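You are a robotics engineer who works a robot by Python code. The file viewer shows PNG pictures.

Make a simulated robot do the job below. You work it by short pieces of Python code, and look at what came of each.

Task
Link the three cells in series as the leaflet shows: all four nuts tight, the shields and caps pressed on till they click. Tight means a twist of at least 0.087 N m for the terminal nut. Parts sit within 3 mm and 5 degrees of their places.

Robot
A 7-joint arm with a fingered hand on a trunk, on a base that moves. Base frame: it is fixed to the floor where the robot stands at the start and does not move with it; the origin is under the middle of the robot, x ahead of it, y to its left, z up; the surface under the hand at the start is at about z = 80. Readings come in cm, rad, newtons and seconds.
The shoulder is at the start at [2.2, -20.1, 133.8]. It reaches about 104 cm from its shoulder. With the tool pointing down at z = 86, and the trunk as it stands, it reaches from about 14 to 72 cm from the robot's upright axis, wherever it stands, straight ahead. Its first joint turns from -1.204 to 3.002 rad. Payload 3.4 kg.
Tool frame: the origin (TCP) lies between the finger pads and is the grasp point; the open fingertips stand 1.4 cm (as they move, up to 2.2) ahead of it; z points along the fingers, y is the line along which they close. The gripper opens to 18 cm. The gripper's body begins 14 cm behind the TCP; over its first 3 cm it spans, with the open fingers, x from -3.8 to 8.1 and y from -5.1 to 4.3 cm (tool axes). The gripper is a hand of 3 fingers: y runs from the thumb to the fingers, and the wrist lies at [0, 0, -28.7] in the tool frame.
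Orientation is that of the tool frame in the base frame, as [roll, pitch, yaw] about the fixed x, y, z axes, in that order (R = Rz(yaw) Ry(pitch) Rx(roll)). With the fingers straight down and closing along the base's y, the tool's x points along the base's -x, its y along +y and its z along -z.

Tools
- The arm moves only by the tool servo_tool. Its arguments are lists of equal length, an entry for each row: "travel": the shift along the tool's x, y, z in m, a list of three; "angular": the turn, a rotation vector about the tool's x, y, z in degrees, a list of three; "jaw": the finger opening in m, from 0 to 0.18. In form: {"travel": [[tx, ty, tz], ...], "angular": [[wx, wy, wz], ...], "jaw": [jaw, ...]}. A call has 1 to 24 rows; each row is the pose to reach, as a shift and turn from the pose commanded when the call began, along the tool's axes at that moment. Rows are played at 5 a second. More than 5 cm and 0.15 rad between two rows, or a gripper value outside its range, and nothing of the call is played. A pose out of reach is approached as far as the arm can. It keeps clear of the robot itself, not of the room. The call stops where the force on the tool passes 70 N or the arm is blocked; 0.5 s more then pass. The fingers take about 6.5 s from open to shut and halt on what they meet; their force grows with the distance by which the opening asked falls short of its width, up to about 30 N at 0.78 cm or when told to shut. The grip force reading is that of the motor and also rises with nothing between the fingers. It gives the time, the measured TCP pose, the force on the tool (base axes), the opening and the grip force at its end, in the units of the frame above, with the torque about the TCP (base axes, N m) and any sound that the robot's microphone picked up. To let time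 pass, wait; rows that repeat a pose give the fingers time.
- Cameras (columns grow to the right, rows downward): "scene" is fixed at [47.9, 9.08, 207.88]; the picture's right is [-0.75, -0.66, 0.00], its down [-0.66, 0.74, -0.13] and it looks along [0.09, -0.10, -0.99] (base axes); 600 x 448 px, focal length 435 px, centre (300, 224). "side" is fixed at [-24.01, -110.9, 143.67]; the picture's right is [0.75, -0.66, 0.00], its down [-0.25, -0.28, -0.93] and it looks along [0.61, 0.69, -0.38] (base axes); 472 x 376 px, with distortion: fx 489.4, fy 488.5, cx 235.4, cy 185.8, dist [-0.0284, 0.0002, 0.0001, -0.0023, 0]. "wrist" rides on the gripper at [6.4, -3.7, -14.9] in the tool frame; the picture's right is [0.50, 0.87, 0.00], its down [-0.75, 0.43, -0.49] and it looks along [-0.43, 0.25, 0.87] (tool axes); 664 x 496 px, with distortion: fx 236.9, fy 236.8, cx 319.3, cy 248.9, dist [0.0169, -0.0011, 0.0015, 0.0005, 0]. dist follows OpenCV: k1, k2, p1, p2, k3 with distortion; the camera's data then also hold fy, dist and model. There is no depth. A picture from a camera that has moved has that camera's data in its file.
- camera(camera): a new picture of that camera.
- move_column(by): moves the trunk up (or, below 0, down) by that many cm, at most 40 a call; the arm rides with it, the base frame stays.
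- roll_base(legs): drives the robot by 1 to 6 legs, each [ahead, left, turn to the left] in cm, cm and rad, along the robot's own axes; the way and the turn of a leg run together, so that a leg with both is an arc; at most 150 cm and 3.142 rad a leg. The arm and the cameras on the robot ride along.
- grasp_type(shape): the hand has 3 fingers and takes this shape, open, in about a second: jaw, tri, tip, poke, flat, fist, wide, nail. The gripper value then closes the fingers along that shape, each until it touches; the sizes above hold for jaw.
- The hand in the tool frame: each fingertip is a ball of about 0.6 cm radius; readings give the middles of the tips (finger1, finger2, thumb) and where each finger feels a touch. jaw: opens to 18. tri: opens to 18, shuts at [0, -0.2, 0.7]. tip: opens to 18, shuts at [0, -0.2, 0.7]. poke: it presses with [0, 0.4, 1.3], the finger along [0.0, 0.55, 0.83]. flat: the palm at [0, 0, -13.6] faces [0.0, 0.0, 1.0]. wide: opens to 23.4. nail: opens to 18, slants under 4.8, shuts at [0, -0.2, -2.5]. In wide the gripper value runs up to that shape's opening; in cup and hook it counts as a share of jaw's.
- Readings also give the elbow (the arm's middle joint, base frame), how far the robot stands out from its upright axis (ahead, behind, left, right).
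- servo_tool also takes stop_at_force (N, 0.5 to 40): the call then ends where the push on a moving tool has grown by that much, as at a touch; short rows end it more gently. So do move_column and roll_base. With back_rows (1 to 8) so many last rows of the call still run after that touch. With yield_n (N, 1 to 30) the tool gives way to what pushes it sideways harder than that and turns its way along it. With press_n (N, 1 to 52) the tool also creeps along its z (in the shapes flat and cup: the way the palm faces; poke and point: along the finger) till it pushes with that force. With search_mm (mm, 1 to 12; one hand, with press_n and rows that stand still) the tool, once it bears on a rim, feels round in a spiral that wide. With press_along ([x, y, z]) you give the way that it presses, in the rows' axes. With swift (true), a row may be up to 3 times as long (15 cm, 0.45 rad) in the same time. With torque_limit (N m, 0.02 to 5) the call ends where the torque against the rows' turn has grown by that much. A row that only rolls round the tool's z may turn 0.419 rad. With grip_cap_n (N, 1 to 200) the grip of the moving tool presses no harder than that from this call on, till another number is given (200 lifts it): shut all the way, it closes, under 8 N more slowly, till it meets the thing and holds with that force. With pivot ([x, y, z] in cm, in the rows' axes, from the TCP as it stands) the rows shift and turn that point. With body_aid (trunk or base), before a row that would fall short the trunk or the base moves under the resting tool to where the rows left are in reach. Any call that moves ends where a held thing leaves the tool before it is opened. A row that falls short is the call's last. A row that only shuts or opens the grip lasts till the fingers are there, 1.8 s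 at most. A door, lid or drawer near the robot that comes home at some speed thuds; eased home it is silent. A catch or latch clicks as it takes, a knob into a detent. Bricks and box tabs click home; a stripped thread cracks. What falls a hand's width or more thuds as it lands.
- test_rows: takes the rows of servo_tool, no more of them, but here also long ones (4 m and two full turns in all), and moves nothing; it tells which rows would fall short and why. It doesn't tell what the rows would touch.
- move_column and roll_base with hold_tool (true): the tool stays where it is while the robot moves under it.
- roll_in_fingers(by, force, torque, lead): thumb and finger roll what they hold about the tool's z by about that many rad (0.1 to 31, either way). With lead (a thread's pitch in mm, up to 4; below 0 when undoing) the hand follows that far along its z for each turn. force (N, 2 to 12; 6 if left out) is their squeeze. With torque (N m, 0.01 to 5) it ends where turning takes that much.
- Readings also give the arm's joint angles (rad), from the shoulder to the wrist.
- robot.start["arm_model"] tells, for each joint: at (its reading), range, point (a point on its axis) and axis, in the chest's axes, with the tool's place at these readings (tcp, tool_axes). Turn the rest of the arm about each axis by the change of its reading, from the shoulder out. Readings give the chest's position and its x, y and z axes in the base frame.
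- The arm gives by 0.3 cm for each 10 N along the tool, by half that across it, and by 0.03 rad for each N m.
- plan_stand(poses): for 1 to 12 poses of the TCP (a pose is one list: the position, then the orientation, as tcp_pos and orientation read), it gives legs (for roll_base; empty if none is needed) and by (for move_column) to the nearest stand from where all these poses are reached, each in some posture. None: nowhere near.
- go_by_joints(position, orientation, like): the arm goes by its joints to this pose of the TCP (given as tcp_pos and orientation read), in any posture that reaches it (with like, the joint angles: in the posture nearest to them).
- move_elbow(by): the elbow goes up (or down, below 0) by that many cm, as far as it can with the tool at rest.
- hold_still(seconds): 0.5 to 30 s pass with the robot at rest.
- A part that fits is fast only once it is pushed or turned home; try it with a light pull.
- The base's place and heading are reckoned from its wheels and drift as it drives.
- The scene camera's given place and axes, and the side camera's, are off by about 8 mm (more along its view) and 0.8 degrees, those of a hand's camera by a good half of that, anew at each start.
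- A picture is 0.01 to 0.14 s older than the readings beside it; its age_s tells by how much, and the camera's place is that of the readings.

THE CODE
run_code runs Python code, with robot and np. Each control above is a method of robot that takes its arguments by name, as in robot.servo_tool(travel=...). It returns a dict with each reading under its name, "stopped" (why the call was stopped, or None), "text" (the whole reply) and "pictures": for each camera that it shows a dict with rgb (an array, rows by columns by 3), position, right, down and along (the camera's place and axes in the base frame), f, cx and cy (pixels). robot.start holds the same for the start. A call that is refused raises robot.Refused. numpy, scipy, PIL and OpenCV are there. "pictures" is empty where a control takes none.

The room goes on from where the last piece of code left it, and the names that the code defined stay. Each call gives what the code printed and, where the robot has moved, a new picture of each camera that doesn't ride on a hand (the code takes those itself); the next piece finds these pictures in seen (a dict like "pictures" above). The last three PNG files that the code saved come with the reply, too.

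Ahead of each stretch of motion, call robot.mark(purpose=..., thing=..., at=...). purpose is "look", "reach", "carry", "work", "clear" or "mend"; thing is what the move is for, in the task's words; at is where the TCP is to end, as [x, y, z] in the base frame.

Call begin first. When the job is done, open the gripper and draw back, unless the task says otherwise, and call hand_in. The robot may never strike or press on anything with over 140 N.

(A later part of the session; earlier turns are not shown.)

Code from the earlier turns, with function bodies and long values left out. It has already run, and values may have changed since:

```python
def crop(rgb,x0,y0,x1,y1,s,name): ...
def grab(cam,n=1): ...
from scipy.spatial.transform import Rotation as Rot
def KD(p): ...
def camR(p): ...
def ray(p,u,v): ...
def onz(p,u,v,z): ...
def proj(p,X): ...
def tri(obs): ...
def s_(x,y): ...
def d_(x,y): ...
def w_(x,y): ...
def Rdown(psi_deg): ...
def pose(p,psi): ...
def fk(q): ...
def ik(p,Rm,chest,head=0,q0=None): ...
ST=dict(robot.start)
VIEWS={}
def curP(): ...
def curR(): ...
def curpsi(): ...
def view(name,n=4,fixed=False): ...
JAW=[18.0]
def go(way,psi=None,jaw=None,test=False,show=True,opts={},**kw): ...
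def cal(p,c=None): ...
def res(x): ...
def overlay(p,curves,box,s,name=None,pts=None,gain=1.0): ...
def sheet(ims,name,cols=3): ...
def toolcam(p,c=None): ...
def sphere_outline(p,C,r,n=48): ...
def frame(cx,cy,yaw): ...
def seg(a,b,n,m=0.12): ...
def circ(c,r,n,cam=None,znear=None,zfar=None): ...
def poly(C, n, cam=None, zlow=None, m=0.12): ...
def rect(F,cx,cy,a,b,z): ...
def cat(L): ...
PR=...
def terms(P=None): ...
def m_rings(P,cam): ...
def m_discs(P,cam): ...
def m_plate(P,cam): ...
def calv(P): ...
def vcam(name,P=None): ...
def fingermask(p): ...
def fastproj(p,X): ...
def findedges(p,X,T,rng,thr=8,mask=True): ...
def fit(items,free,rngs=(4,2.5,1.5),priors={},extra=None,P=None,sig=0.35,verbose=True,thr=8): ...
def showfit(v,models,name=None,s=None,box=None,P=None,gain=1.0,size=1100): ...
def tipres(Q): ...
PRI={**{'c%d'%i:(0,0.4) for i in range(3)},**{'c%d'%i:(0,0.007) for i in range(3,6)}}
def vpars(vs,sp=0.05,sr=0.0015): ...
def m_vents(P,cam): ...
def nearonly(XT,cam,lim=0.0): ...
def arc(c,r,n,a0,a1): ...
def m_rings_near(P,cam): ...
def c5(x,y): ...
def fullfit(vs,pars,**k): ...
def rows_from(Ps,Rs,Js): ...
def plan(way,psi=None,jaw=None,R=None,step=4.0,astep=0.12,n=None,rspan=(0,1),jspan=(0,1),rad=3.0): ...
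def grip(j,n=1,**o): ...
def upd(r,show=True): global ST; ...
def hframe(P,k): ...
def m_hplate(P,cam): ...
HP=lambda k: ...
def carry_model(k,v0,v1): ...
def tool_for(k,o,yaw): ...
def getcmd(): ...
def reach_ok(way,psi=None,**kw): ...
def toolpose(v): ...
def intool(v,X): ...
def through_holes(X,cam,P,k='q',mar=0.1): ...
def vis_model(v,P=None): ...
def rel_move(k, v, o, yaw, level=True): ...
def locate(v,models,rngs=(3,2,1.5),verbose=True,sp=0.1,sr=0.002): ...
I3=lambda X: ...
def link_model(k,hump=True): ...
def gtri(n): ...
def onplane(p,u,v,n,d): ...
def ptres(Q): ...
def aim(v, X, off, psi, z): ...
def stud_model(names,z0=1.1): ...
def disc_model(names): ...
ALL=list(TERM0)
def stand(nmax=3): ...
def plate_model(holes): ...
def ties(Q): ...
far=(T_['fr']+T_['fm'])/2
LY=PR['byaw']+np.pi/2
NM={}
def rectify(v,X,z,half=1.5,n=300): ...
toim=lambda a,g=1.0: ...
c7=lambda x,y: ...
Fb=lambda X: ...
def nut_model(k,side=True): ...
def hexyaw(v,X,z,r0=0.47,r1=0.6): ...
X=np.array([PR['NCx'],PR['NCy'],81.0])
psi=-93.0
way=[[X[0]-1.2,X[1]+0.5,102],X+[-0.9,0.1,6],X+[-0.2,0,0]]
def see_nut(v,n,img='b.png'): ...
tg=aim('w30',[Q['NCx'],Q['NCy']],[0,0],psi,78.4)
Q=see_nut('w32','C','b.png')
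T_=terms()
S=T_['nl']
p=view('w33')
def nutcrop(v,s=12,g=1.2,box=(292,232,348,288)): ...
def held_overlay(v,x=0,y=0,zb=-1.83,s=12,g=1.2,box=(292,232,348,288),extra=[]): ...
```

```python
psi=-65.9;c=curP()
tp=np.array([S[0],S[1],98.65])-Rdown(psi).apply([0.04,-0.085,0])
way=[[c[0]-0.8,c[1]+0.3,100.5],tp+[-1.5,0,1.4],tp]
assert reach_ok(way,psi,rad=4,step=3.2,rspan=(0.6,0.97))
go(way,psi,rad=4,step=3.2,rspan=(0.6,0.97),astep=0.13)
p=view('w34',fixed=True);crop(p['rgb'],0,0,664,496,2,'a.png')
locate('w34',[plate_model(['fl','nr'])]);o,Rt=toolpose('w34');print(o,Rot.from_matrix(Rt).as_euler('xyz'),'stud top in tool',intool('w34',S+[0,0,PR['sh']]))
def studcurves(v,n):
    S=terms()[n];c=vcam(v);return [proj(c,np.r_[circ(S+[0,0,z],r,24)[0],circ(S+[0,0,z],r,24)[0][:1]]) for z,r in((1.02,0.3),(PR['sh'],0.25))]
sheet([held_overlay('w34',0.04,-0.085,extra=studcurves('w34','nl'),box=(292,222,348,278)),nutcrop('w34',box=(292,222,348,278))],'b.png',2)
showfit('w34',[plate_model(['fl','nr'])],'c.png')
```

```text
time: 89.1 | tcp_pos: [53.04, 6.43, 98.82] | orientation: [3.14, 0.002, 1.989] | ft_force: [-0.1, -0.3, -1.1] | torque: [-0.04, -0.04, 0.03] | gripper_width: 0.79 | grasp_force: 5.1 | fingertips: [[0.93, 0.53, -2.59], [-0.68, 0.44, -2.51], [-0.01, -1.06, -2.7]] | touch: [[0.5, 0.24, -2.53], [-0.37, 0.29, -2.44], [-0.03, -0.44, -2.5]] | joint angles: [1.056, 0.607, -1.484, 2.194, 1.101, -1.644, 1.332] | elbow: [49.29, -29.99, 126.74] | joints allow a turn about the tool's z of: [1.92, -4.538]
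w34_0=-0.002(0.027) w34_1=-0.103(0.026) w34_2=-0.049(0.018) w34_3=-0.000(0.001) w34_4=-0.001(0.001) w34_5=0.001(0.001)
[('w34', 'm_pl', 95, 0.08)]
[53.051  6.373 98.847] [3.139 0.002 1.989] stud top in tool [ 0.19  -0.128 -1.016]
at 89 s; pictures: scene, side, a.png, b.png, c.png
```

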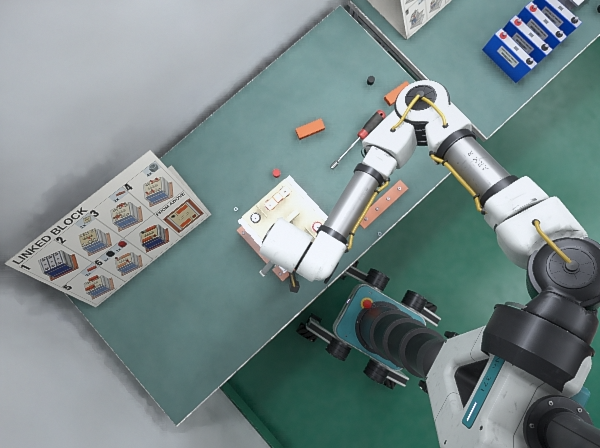

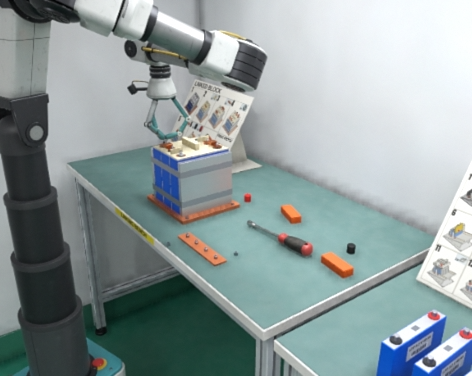

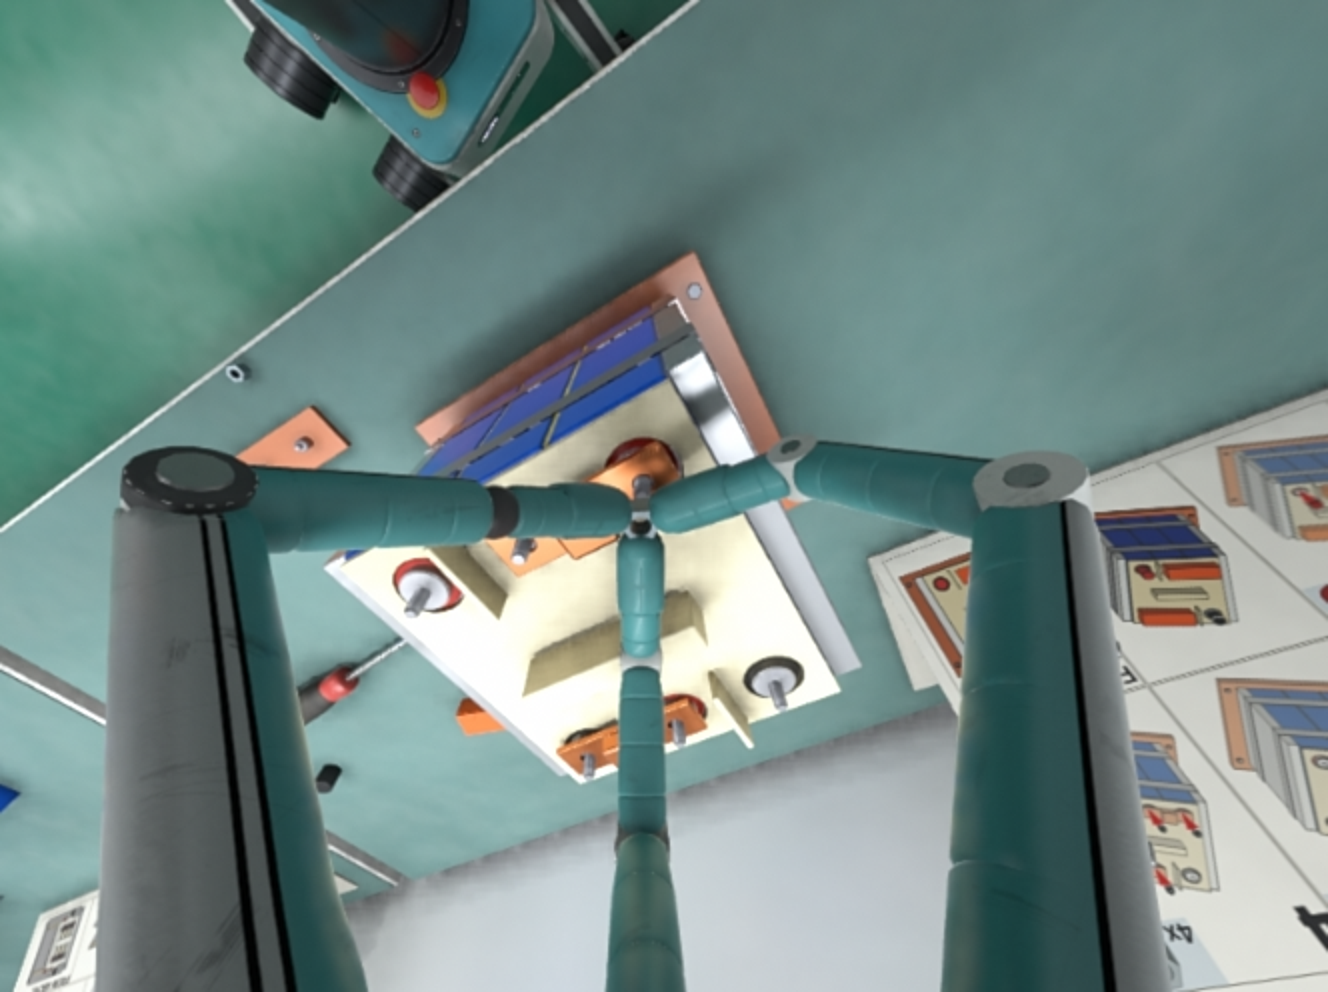

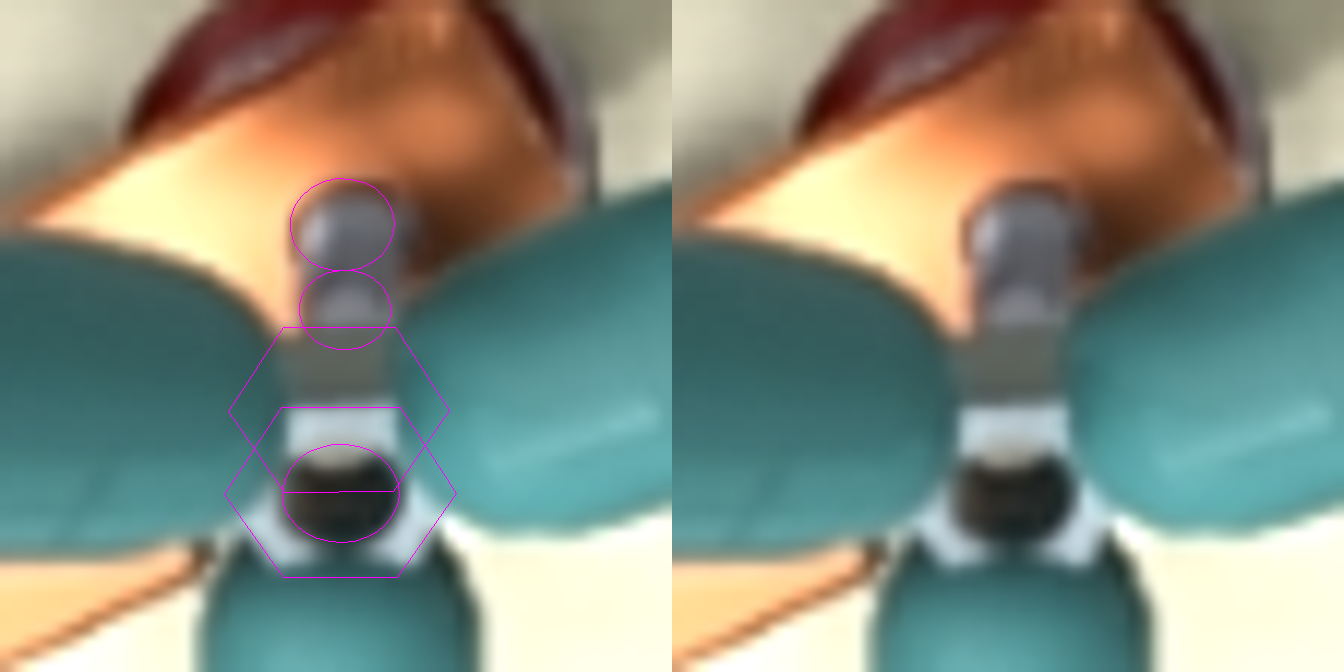

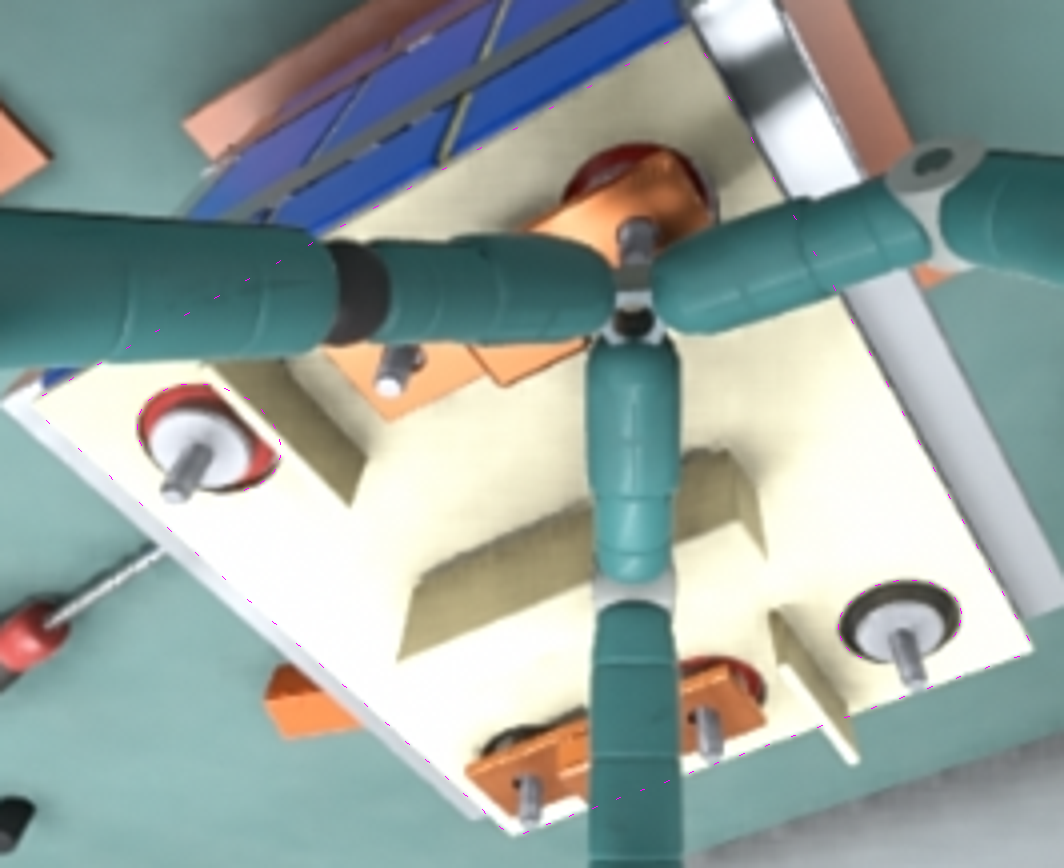

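```python
def locate2(v,studs,discs,holes,img=None):
    Q=dict(PR);pri=dict(PRI);fr=vpars([v],0.1,0.0012);pri=dict(PRI);pri.update(qx=(PR['qx'],0.03),qy=(PR['qy'],0.03),qyaw=(PR['qyaw'],0.003))
    ms=[plate_model(holes)]+([stud_model(studs)] if studs else [])+([disc_model(discs)] if discs else [])
    fit([(v,m) for m in ms],fr+['qx','qy','qyaw'],rngs=(3,2,1.3),priors=pri,P=Q)
    for k in fr: PR[k]=Q[k]
    print('plate shift',Q['qx']-PR['qx'],Q['qy']-PR['qy'],'tool',toolpose(v)[0],Rot.from_matrix(toolpose(v)[1]).as_euler('xyz'))
    if img: showfit(v,ms,img,P=Q,size=1400)
locate2('w34',ALL,['nr','fl'],['fl'],'c.png')
print('stud top in tool',intool('w34',S+[0,0,PR['sh']]))
sheet([held_overlay('w34',0.04,-0.085,extra=studcurves('w34','nl'),box=(305,230,335,275),s=22),nutcrop('w34',box=(305,230,335,275),s=22,g=1.5)],'b.png',2)
```

```text
w34_0=-0.020(0.018) w34_1=-0.100(0.018) w34_2=-0.064(0.013) w34_3=0.000(0.001) w34_4=-0.001(0.001) w34_5=0.001(0.001) qx=58.457(0.010) qy=0.943(0.008) qyaw=-0.103(0.001)
[('w34', 'm_pl', 79, 0.08), ('w34', 'm_studs', 68, 0.21), ('w34', 'm_disc', 48, 0.14)]
plate shift -0.0027332089196576703 -0.0012953956186667615 tool [53.035  6.373 98.857] [3.139 0.001 1.989]
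stud top in tool [ 0.186 -0.113 -1.005]
at 89 s; pictures: c.png, b.png
```

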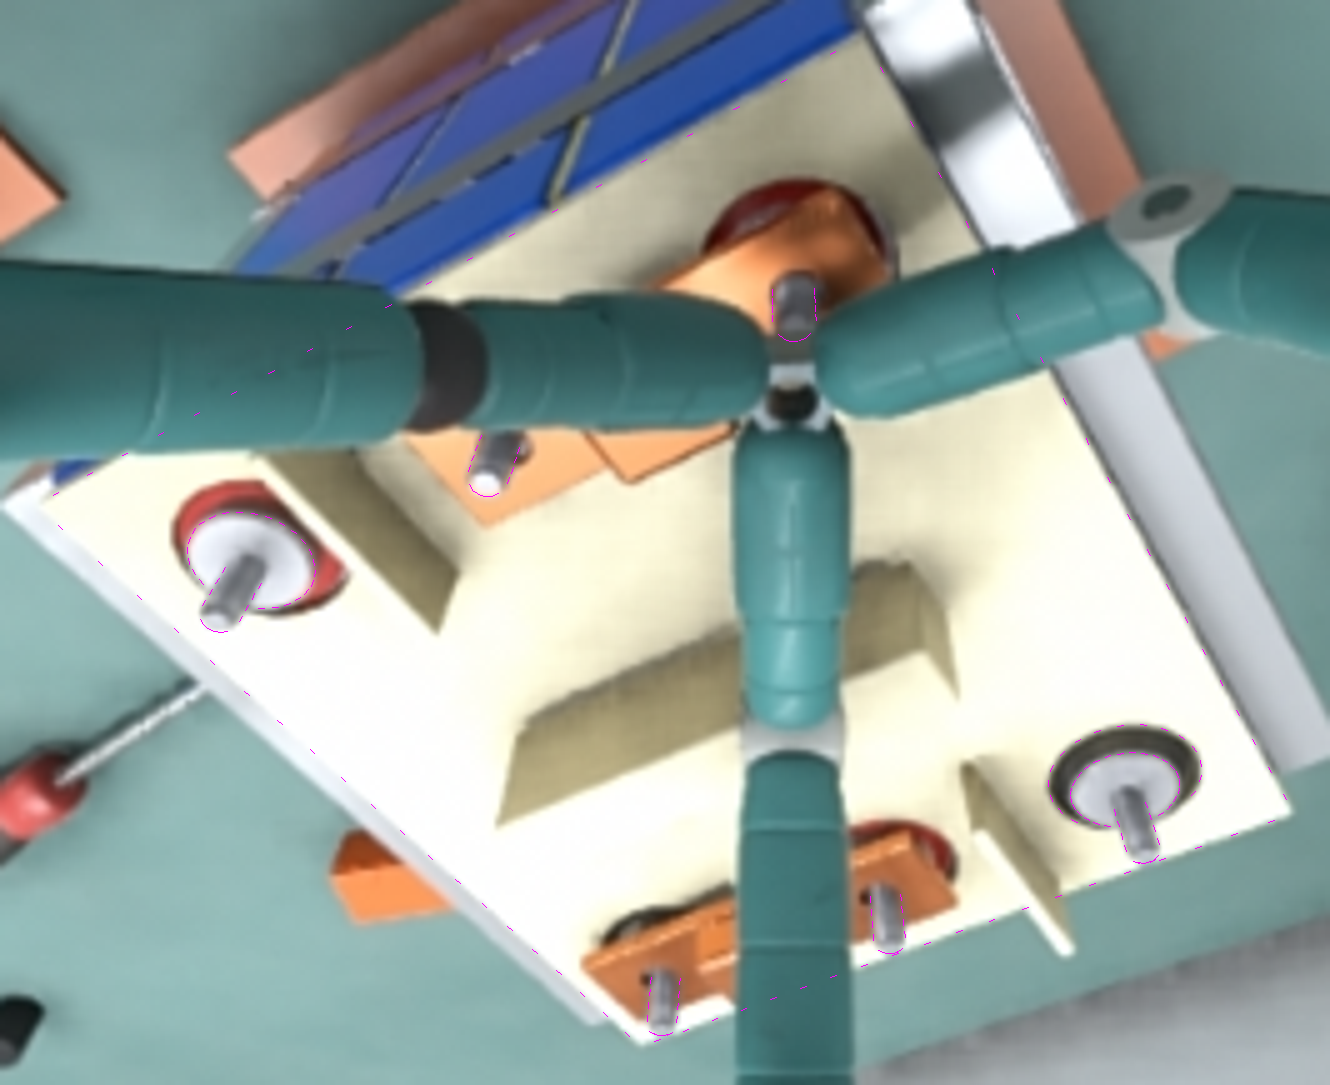

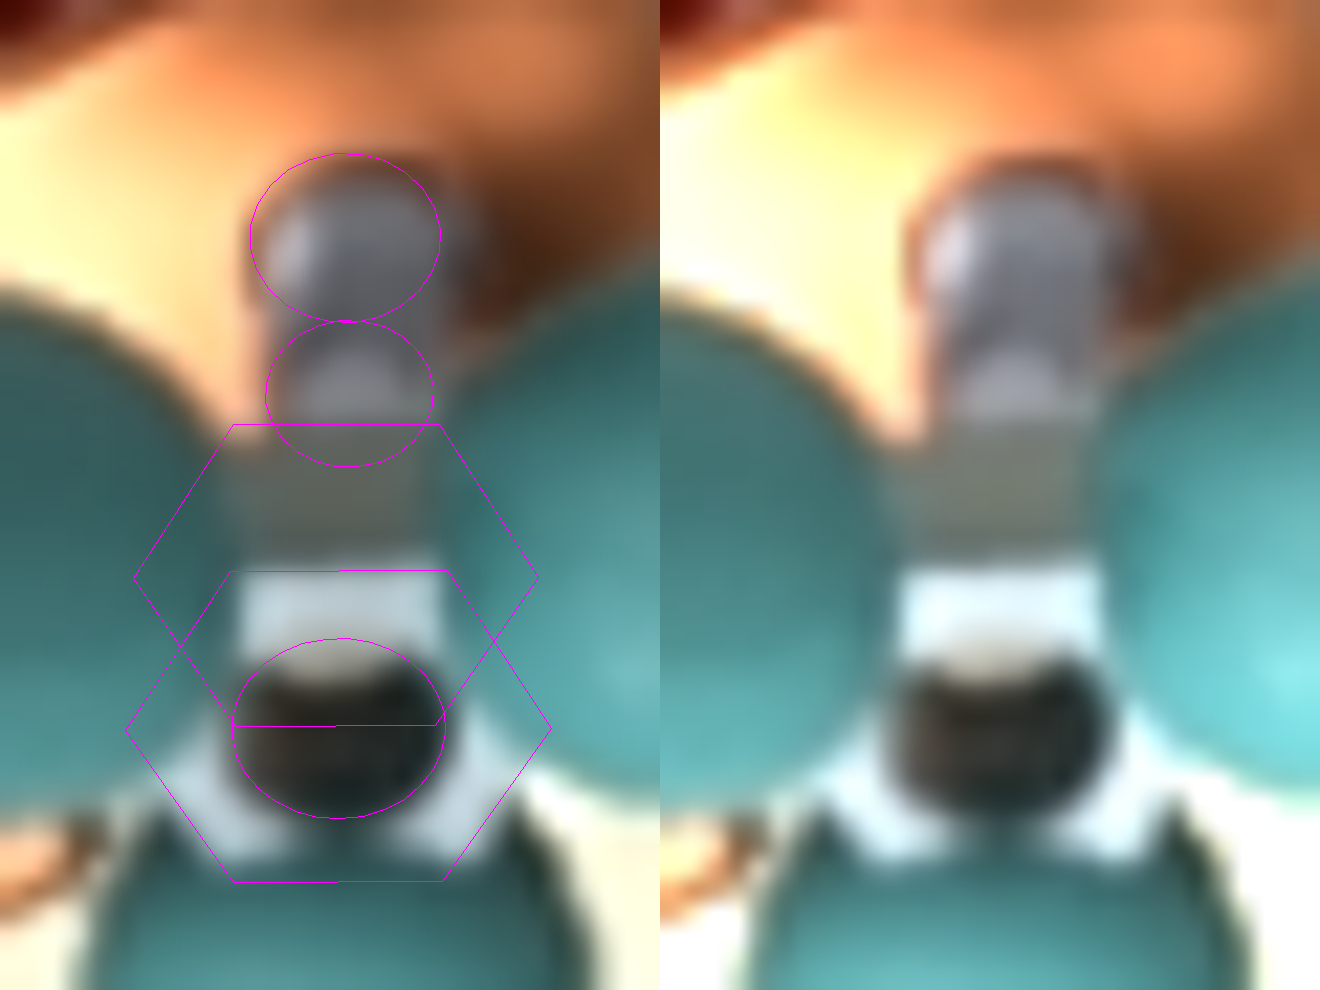

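```python
d=curR().apply([0.135,-0.01,0]);c=curP()
go([c+d+[0,0,-0.3],c+d+[0,0,-1.5]],step=0.18,rad=0.1,opts=dict(stop_at_force=2))
p=view('w35');locate2('w35',[n for n in ALL if n!='nl'],['nr','fl'],['fl'])
print('stud top in tool',intool('w35',S+[0,0,PR['sh']]))
sheet([held_overlay('w35',0.04,-0.085,extra=studcurves('w35','nl'),box=(305,230,335,275),s=22),nutcrop('w35',box=(305,230,335,275),s=22,g=1.5)],'b.png',2)
```

```text
STOPPED stopped in row 11: the force on the tool changed by as much as was asked; the commanded pose now lies on the row's line, as far along as the tool got
time: 92.0 | tcp_pos: [52.93, 6.62, 97.25] | orientation: [3.141, 0.0, 1.989] | ft_force: [-1.3, -0.1, 0.3] | torque: [-0.05, -0.03, 0.02] | gripper_width: 0.85 | grasp_force: 4.7 | fingertips: [[0.83, 0.51, -2.43], [-0.68, 0.44, -2.51], [-0.01, -1.06, -2.7]] | touch: [[0.4, 0.29, -2.48], [-0.42, 0.17, -2.54], [0.01, -0.53, -2.6]] | joint angles: [1.035, 0.602, -1.497, 2.171, 1.072, -1.625, 1.321] | elbow: [49.17, -29.99, 125.88] | joints allow a turn about the tool's z of: [1.92, -4.538] | stopped in row 11: the force on the tool changed by as much as was asked; the commanded pose now lies on the row's line, as far along as the tool got
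w35_0=-0.035(0.019) w35_1=0.025(0.016) w35_2=0.018(0.013) w35_3=0.001(0.001) w35_4=-0.001(0.001) w35_5=-0.002(0.001) qx=58.442(0.009) qy=0.962(0.008) qyaw=-0.104(0.001)
[('w35', 'm_pl', 79, 0.09), ('w35', 'm_studs', 65, 0.2), ('w35', 'm_disc', 48, 0.2)]
plate shift -0.017687548488822813 0.018318287120357102 tool [52.97   6.488 97.35 ] [-3.142 -0.     1.99 ]
stud top in tool [ 0.054 -0.103 -2.511]
at 92 s; pictures: scene, side, b.png
```

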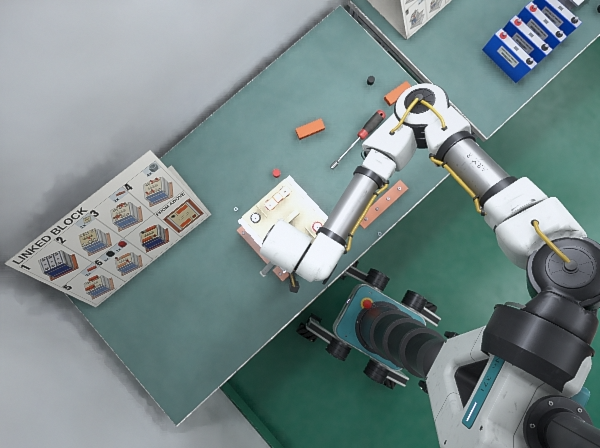

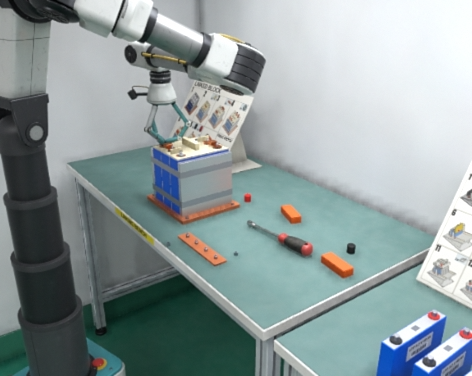

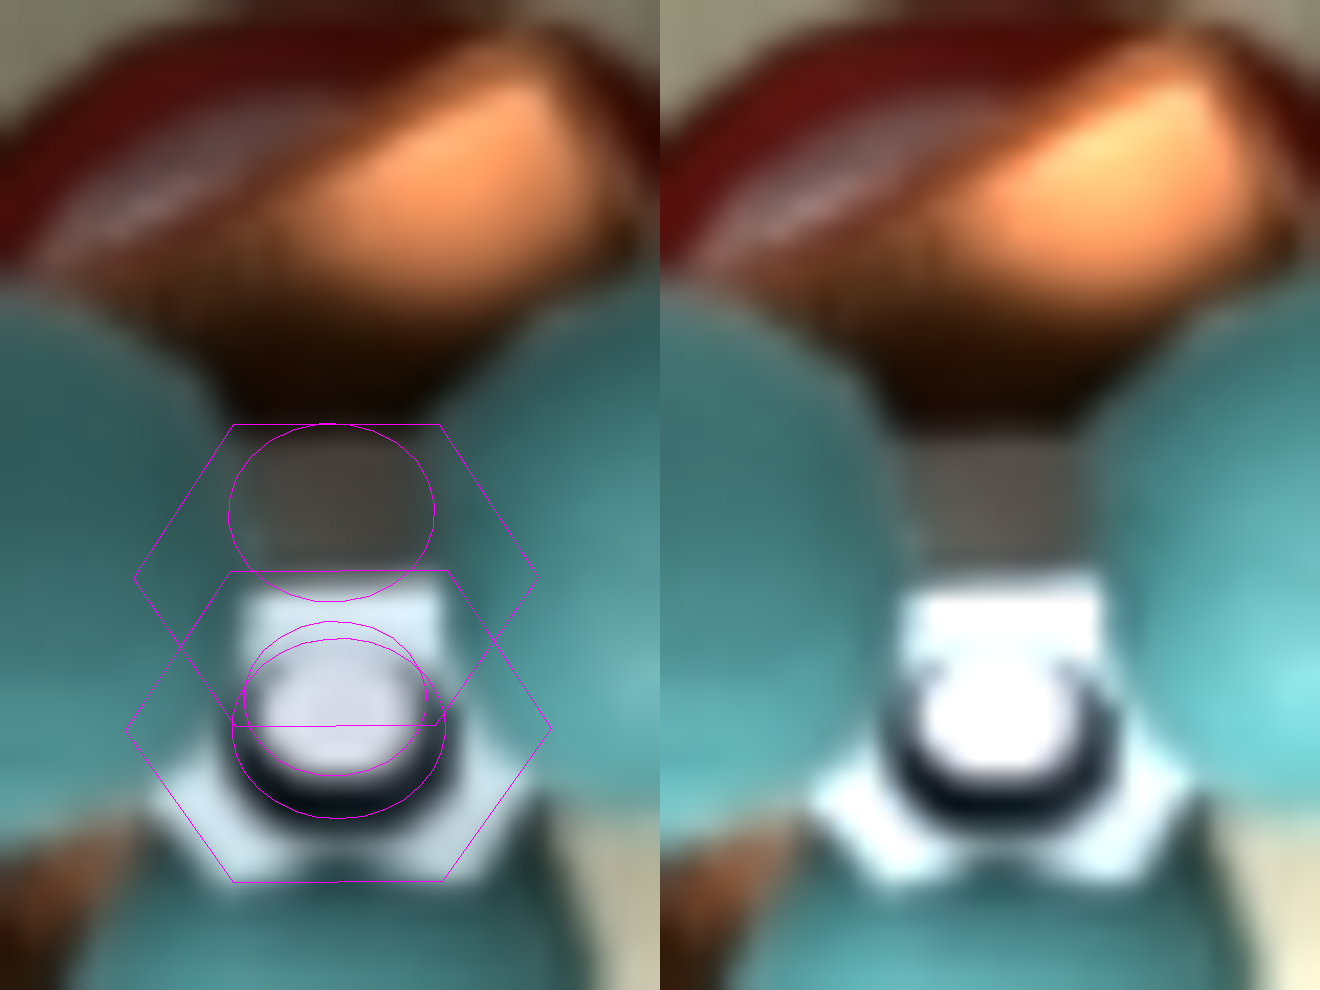

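```python
robot.mark(purpose='work',thing='first nut',at=[S[0],S[1],97.1])
r=upd(robot.roll_in_fingers(by=0.5,lead=1.0,force=5))
p=view('w36');locate2('w36',[n for n in ALL if n!='nl'],['nr','fl'],['fl'])
print('stud top in tool',intool('w36',S+[0,0,PR['sh']]))
crop(p['rgb'],0,0,664,496,2,'a.png')
sheet([nutcrop('w35',box=(280,215,360,295),s=9),nutcrop('w36',box=(280,215,360,295),s=9)],'b.png',2)
print(hexyaw('w35',S,100.0),hexyaw('w36',S,100.0))
```

```text
time: 95.9 | tcp_pos: [52.75, 6.55, 97.27] | orientation: [-3.139, 0.0, 1.497] | ft_force: [1.3, 1.7, 2.1] | mean force: [1.89, 0.32, 1.5] | torque: [-0.1, 0.03, 0.03] | gripper_width: 1.4 | grasp_force: 0.1 | fingertips: [[1.12, 0.59, -2.37], [-0.72, 0.9, -2.73], [-0.01, -1.3, -2.51]] | touch: [-, [-1.61, 0.99, -2.41], -] | joint angles: [0.906, 0.576, -1.356, 2.166, 1.019, -1.73, 1.759] | elbow: [47.21, -29.19, 122.46] | fingers rolled: 0.506 | strokes: 1
w36_0=0.033(0.020) w36_1=-0.010(0.018) w36_2=0.100(0.014) w36_3=0.001(0.001) w36_4=0.000(0.001) w36_5=0.001(0.001) qx=58.443(0.008) qy=0.956(0.009) qyaw=-0.105(0.001)
[('w36', 'm_pl', 74, 0.1), ('w36', 'm_studs', 65, 0.23), ('w36', 'm_disc', 48, 0.24)]
plate shift -0.017014491333384285 0.012163439720493274 tool [52.928  6.498 97.358] [-3.137  0.     1.496]
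stud top in tool [-0.008 -0.084 -2.504]
(np.float64(25.4), np.float64(4.1)) (np.float64(4.9), np.float64(7.9))
at 96 s; pictures: scene, side, a.png, b.png
```

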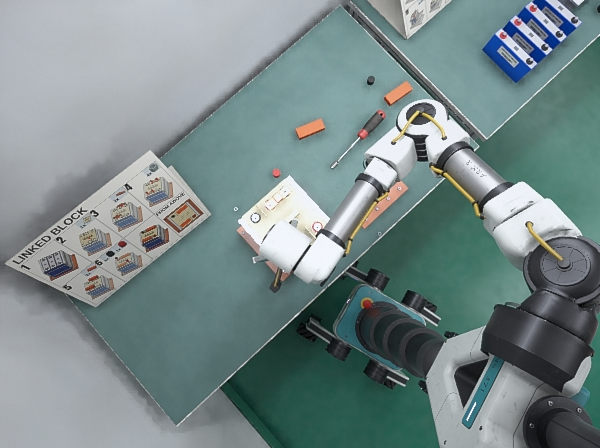

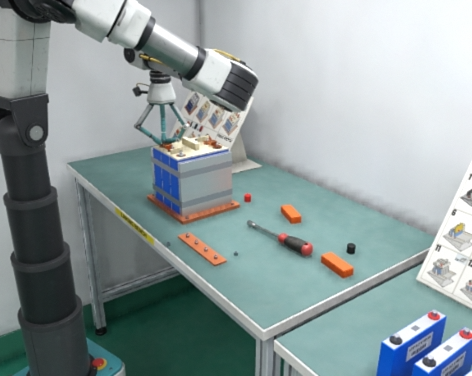

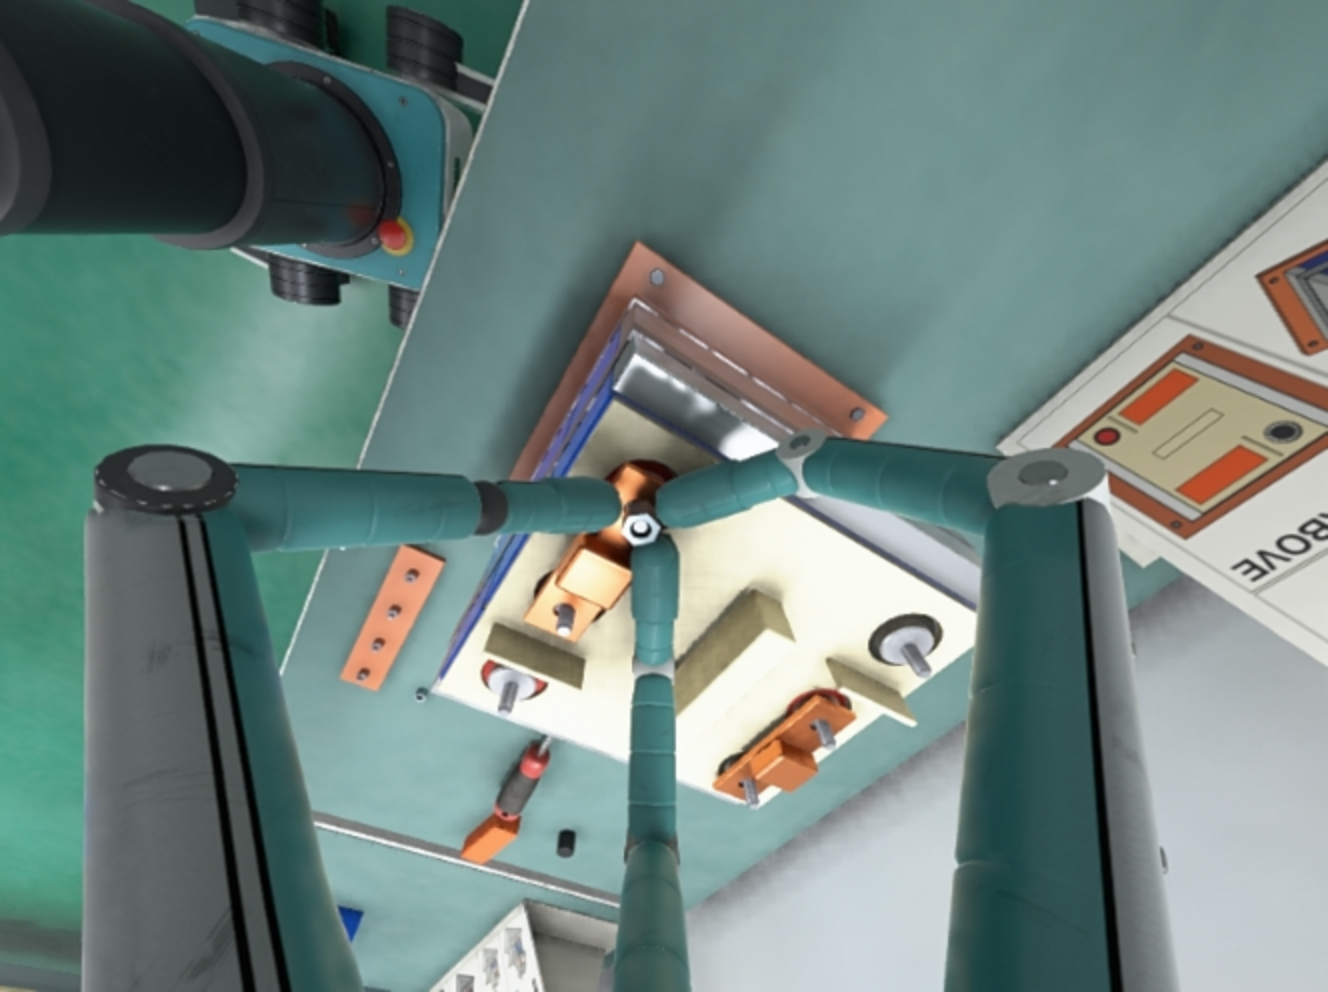

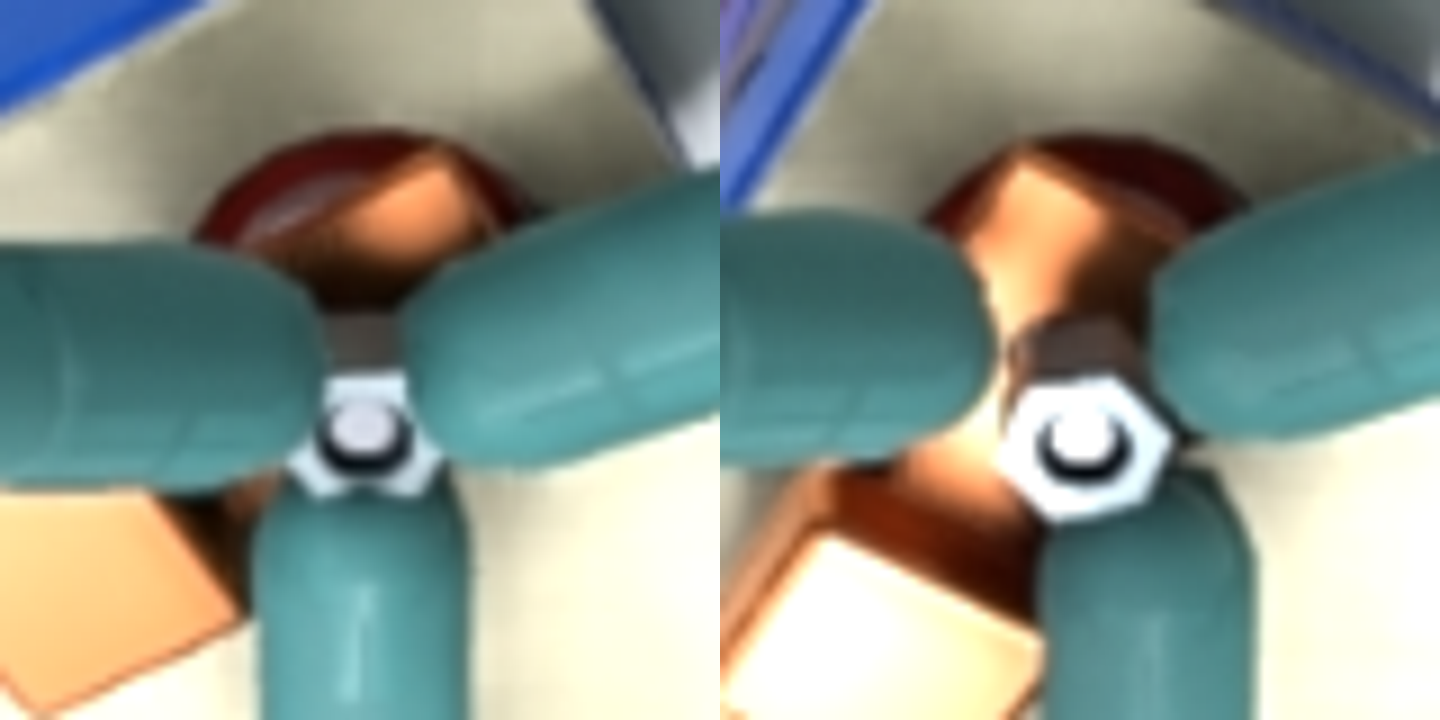

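```python
PR.update(Tz=100.0,Tyaw=0.08,Tr=0.5,Ti=0.3,Tx=0,Ty=0)
def top_model(n):
    def m_top(P,cam):
        c=terms(P)[n];F=frame(c[0]+P['Tx'],c[1]+P['Ty'],P['Tyaw']);R_=P['Tr']/np.cos(np.pi/6)
        V=F([[R_*np.cos(a),R_*np.sin(a),P['Tz']] for a in np.radians(np.arange(6)*60+30)]);return cat(poly(V,5,m=0.2))
    return m_top
def nutstate(v,n,z0=None,g=1.2):
    p=VIEWS[v];fm=fingermask(p).copy();p['fm']=np.zeros_like(fm)
    Q=dict(PR);Q['Tz']=z0 or PR['Tz'];Q['Tyaw']=np.radians(hexyaw(v,terms()[n],Q['Tz'])[0]);Q['Tr']=0.51
    p0=p['rgb'];p['rgb']=np.repeat(p0[...,:1],3,2)
    try: fit([(v,top_model(n))],['Tz','Tyaw','Tr','Tx','Ty'],P=Q,rngs=(2.2,1.5,1.2),priors=dict(Tx=(0,0.004),Ty=(0,0.004),Tr=(0.51,0.02)),verbose=False,thr=25)
    finally: p['rgb']=p0;p['fm']=fm
    PR['Tz']=Q['Tz'];hy=hexyaw(v,terms()[n],Q['Tz'])
    print('nut top %.3f yaw %.1f (harmonic %s) r %.3f; stud in tool'%(Q['Tz'],np.degrees(Q['Tyaw'])%60,hy,Q['Tr']),intool(v,terms()[n]+[0,0,PR['sh']]))
    return Q['Tz'],hy[0],showfit(v,[top_model(n)],P=Q,box=(295,235,345,285),s=12,gain=g)
z,y,im=nutstate('w36','nl',100.0);im.save('a.png')
def boxlines(F,cx,a,b,z0,z1):
    lo=rect(F,cx,0,a,b,z0);hi=rect(F,cx,0,a,b,z1);return [np.r_[lo,lo[:1]],np.r_[hi,hi[:1]]]+[np.array([l,h]) for l,h in zip(lo,hi)]
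F=frame(far[0]-0.09,far[1]-0.03,LY);ims=[]
for v in('w27','w36','w23','w29'):
    c=vcam(v);u=proj(c,far+[0,0,1.2])[0]
    ims.append(overlay(VIEWS[v],[proj(c,L) for L in boxlines(F,0,3.7,1.1,98.55,98.85)+boxlines(F,0,0.9,1.1,98.85,99.65)],(u[0]-50,u[1]-45,u[0]+50,u[1]+45),8))
sheet(ims,'b.png',2)
print(getcmd()[0],getcmd()[1].as_euler('xyz'))
```

```text
nut top 100.120 yaw 5.5 (harmonic (np.float64(5.4), np.float64(12.3))) r 0.516; stud in tool [-0.008 -0.084 -2.504]
[52.861  6.509 97.43 ] [ 3.141 -0.     1.493]
at 96 s; pictures: scene, side, a.png, b.png
```

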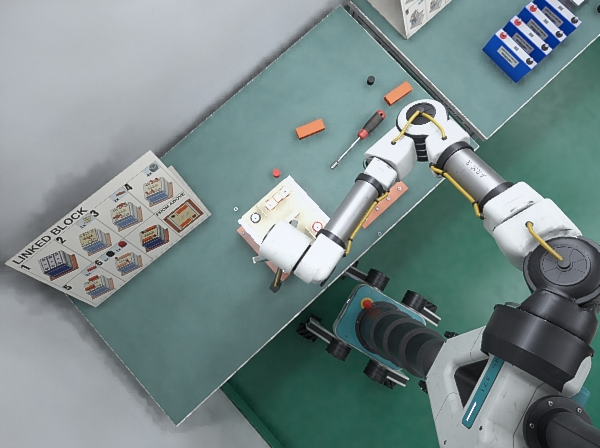

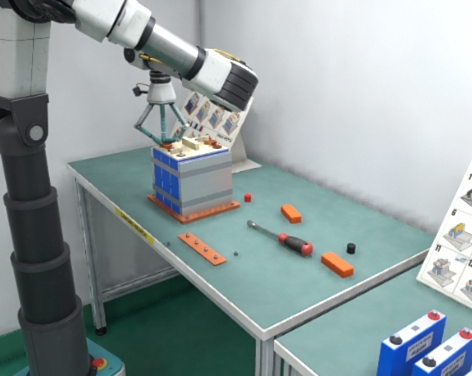

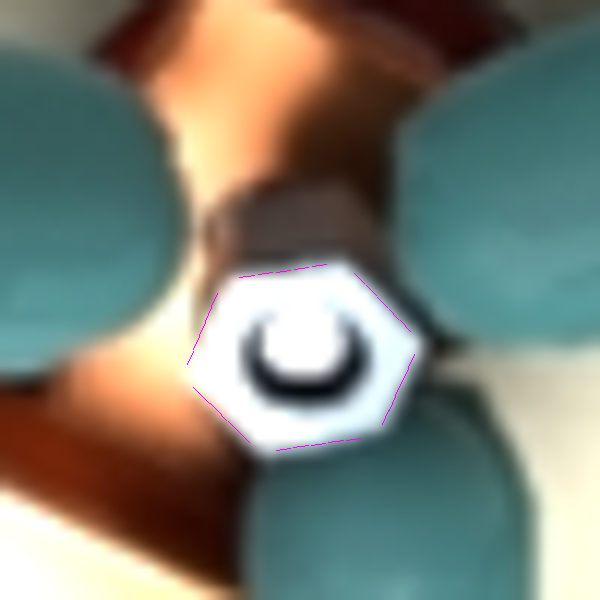

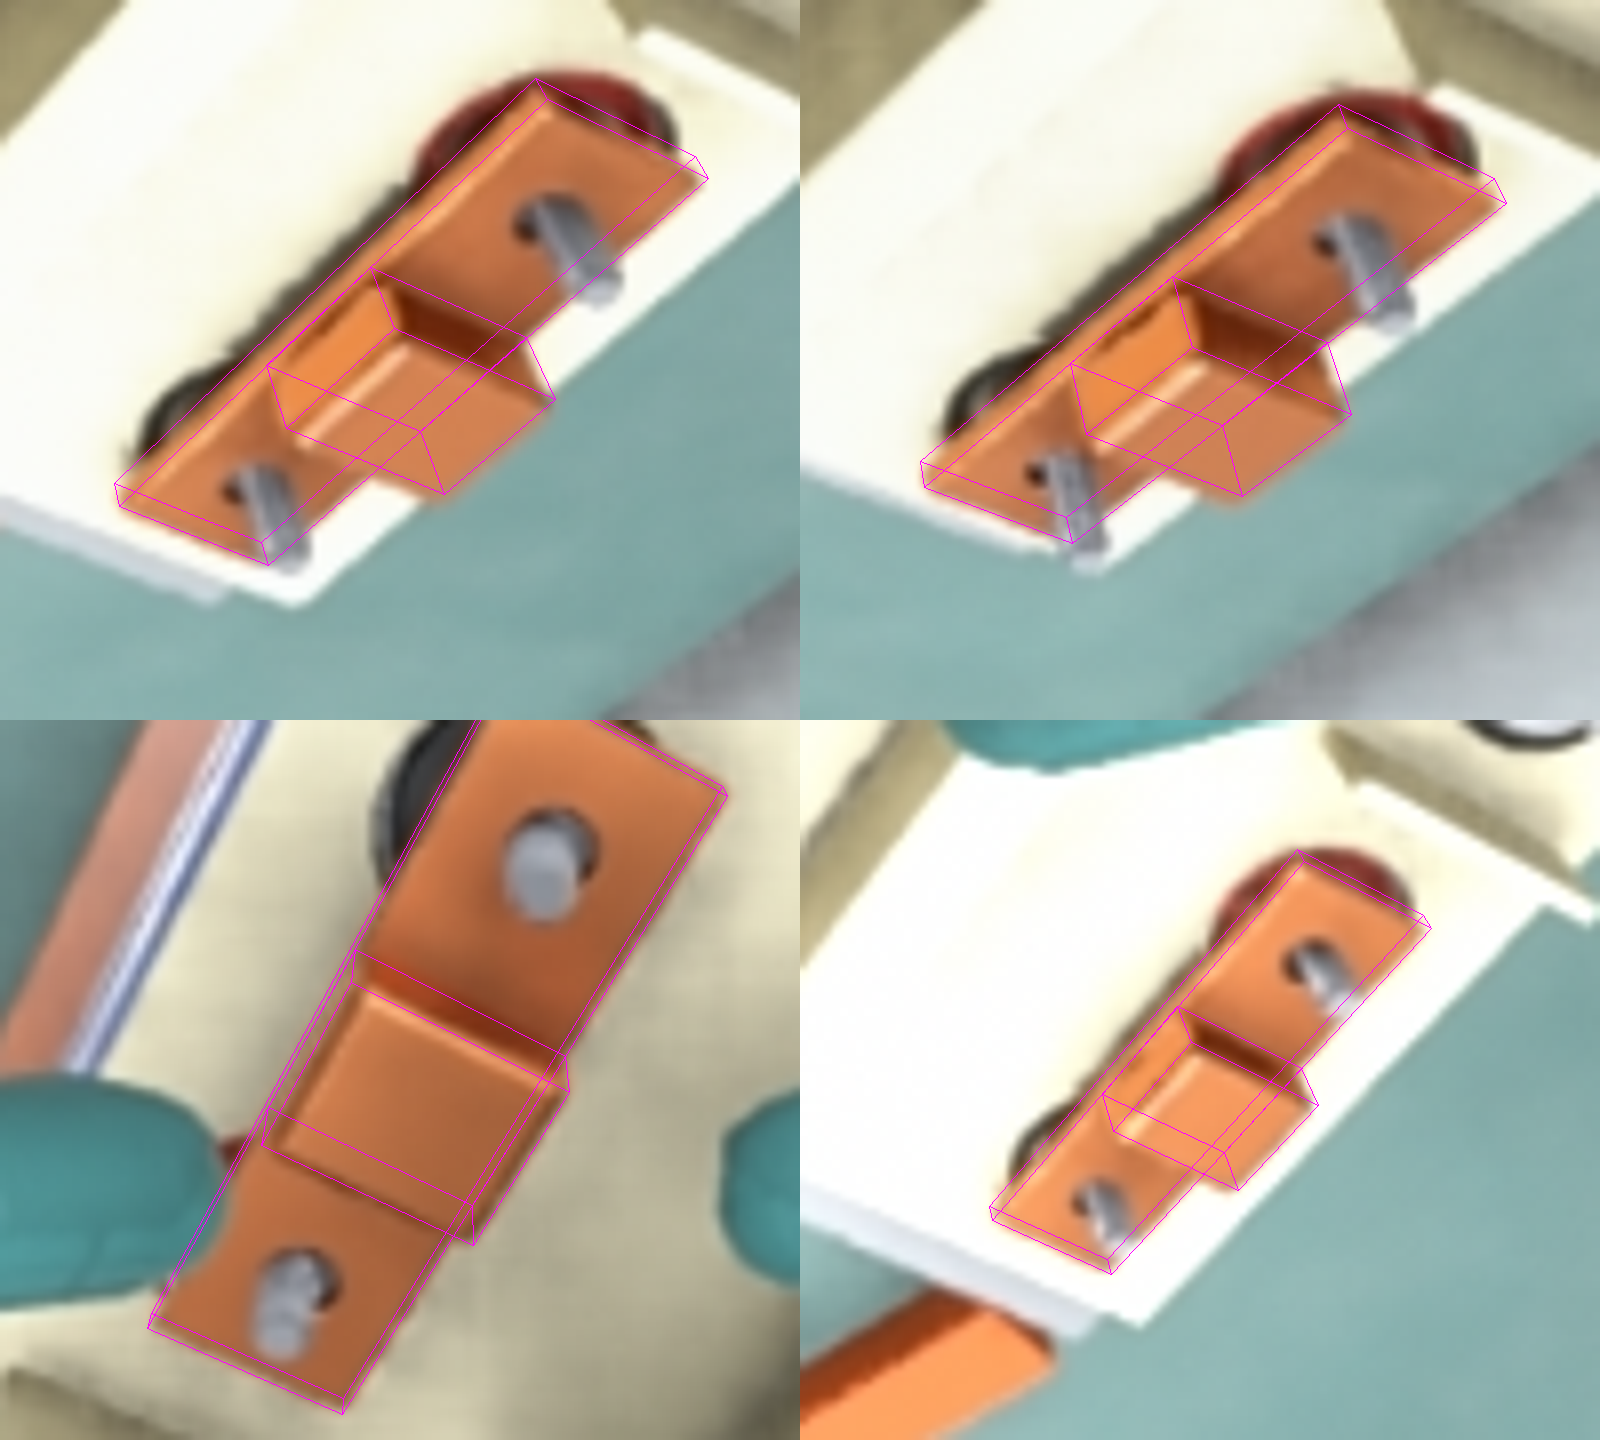

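```python
PSI=[curpsi()]
def brief(r=None):
    r=r or ST
    print('t %.1f'%r['time'],'pos',r['tcp_pos'],'psi %.1f'%curpsi(),'F',r['ft_force'],r.get('mean force',''),'T',r['torque'],'w',r['gripper_width'],'g',r['grasp_force'],'tips',r['fingertips'],'touch',r.get('touch'),'q7',r['joint angles'][6],r['stopped'] or '',[l for l in r['text'].split('\n') if any(w in l for w in('sound','click','heard','crack','thud'))])
def twist(dpsi,shift=(0,0,0),jaw=None,step=23.0,first=None,dz=0.0,jfirst=True,**o):
    """turn about the vertical by dpsi degrees (+ = counter-clockwise from above); shift is made in the first row, dz spread over the turn"""
    R0=getcmd()[1];y=R0.as_matrix()[:,1];p0=np.degrees(np.arctan2(-y[0],y[1]));p0+=360*round((PSI[0]-p0)/360)
    a=[];rest=dpsi
    if first is not None: a=[np.sign(dpsi)*f for f in first];rest=dpsi-a[-1]
    n=max(1,int(np.ceil(abs(rest)/step)));a+=list((a[-1] if a else 0)+rest*np.arange(1,n+1)/n)
    j=JAW[0] if jaw is None else jaw
    rows=rows_from([curP()+shift+[0,0,dz*x/dpsi] for x in a],[Rdown(p0+x) for x in a],[j]*len(a))
    r=robot.servo_tool(**rows,**o);JAW[0]=j;upd(r,False)
    PSI[0]=p0+dpsi if not r['stopped'] else PSI[0]-np.degrees(ST['joint angles'][6]-Q7[0])
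    PSI[0]=curpsi()+360*round((PSI[0]-curpsi())/360);Q7[0]=ST['joint angles'][6];brief();return r
Q7=[ST['joint angles'][6]]
def centre_shift(v,n,z):
    o,Rt=toolpose(v);return np.array([*terms()[n][:2],z])-(o+Rt@[0,0,-2.5]-[0,0,2.5])
sh=centre_shift('w36','nl',97.8);print(sh)
twist(155.4-PSI[0],sh-[0,0,0.05],jaw=1.7,first=[8])
NV_=[0]
def look(n,z0=None,others=None):
    NV_[0]+=1;v='n%d'%NV_[0];view(v)
    st=[k for k in ALL if k!=n and k not in DONE]
    Q=dict(PR);fr=vpars([v],0.1,0.0012);pri=dict(PRI);pri.update(qx=(PR['qx'],0.02),qy=(PR['qy'],0.02),qyaw=(PR['qyaw'],0.002))
    ms=[plate_model([]),stud_model(st),disc_model(['nr','fl'])]
    fit([(v,m) for m in ms],fr+['qx','qy','qyaw'],rngs=(3.5,2,1.3),priors=pri,P=Q,verbose=False)
    for k in fr: PR[k]=Q[k]
    print(v,'tool',toolpose(v)[0],Rot.from_matrix(toolpose(v)[1]).as_euler('xyz'),'corr',np.array([PR[k] for k in fr[:3]]))
    showfit(v,ms,'c.png',P=Q,size=1000)
    z,y,im=nutstate(v,n,z0);sheet([im,nutcrop(v,box=(270,210,370,310),s=6)],'a.png',2);return v,z,y
DONE=[]
v,z,y=look('nl')
```

```text
[-0.085 -0.001  0.442]
t 98.9 pos [51.63, 6.24, 97.78] psi 154.8 F [-21.9, -2.8, 3.4]  T [-0.04, -0.52, -0.38] w 1.48 g 0.0 tips [[0.08, 1.33, -2.97], [-1.38, 0.82, -2.49], [-0.05, -1.53, -2.53]] touch [[0.79, 1.54, -2.32], None, None] q7 -2.396  []
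n1 tool [51.72   6.224 97.753] [ 3.138 -0.003 -0.44 ] corr [ 0.035 -0.005  0.016]
nut top 100.160 yaw 5.3 (harmonic (np.float64(7.3), np.float64(3.7))) r 0.501; stud in tool [ 0.916 -0.722 -2.108]
at 99 s; pictures: scene, side, c.png, a.png
```

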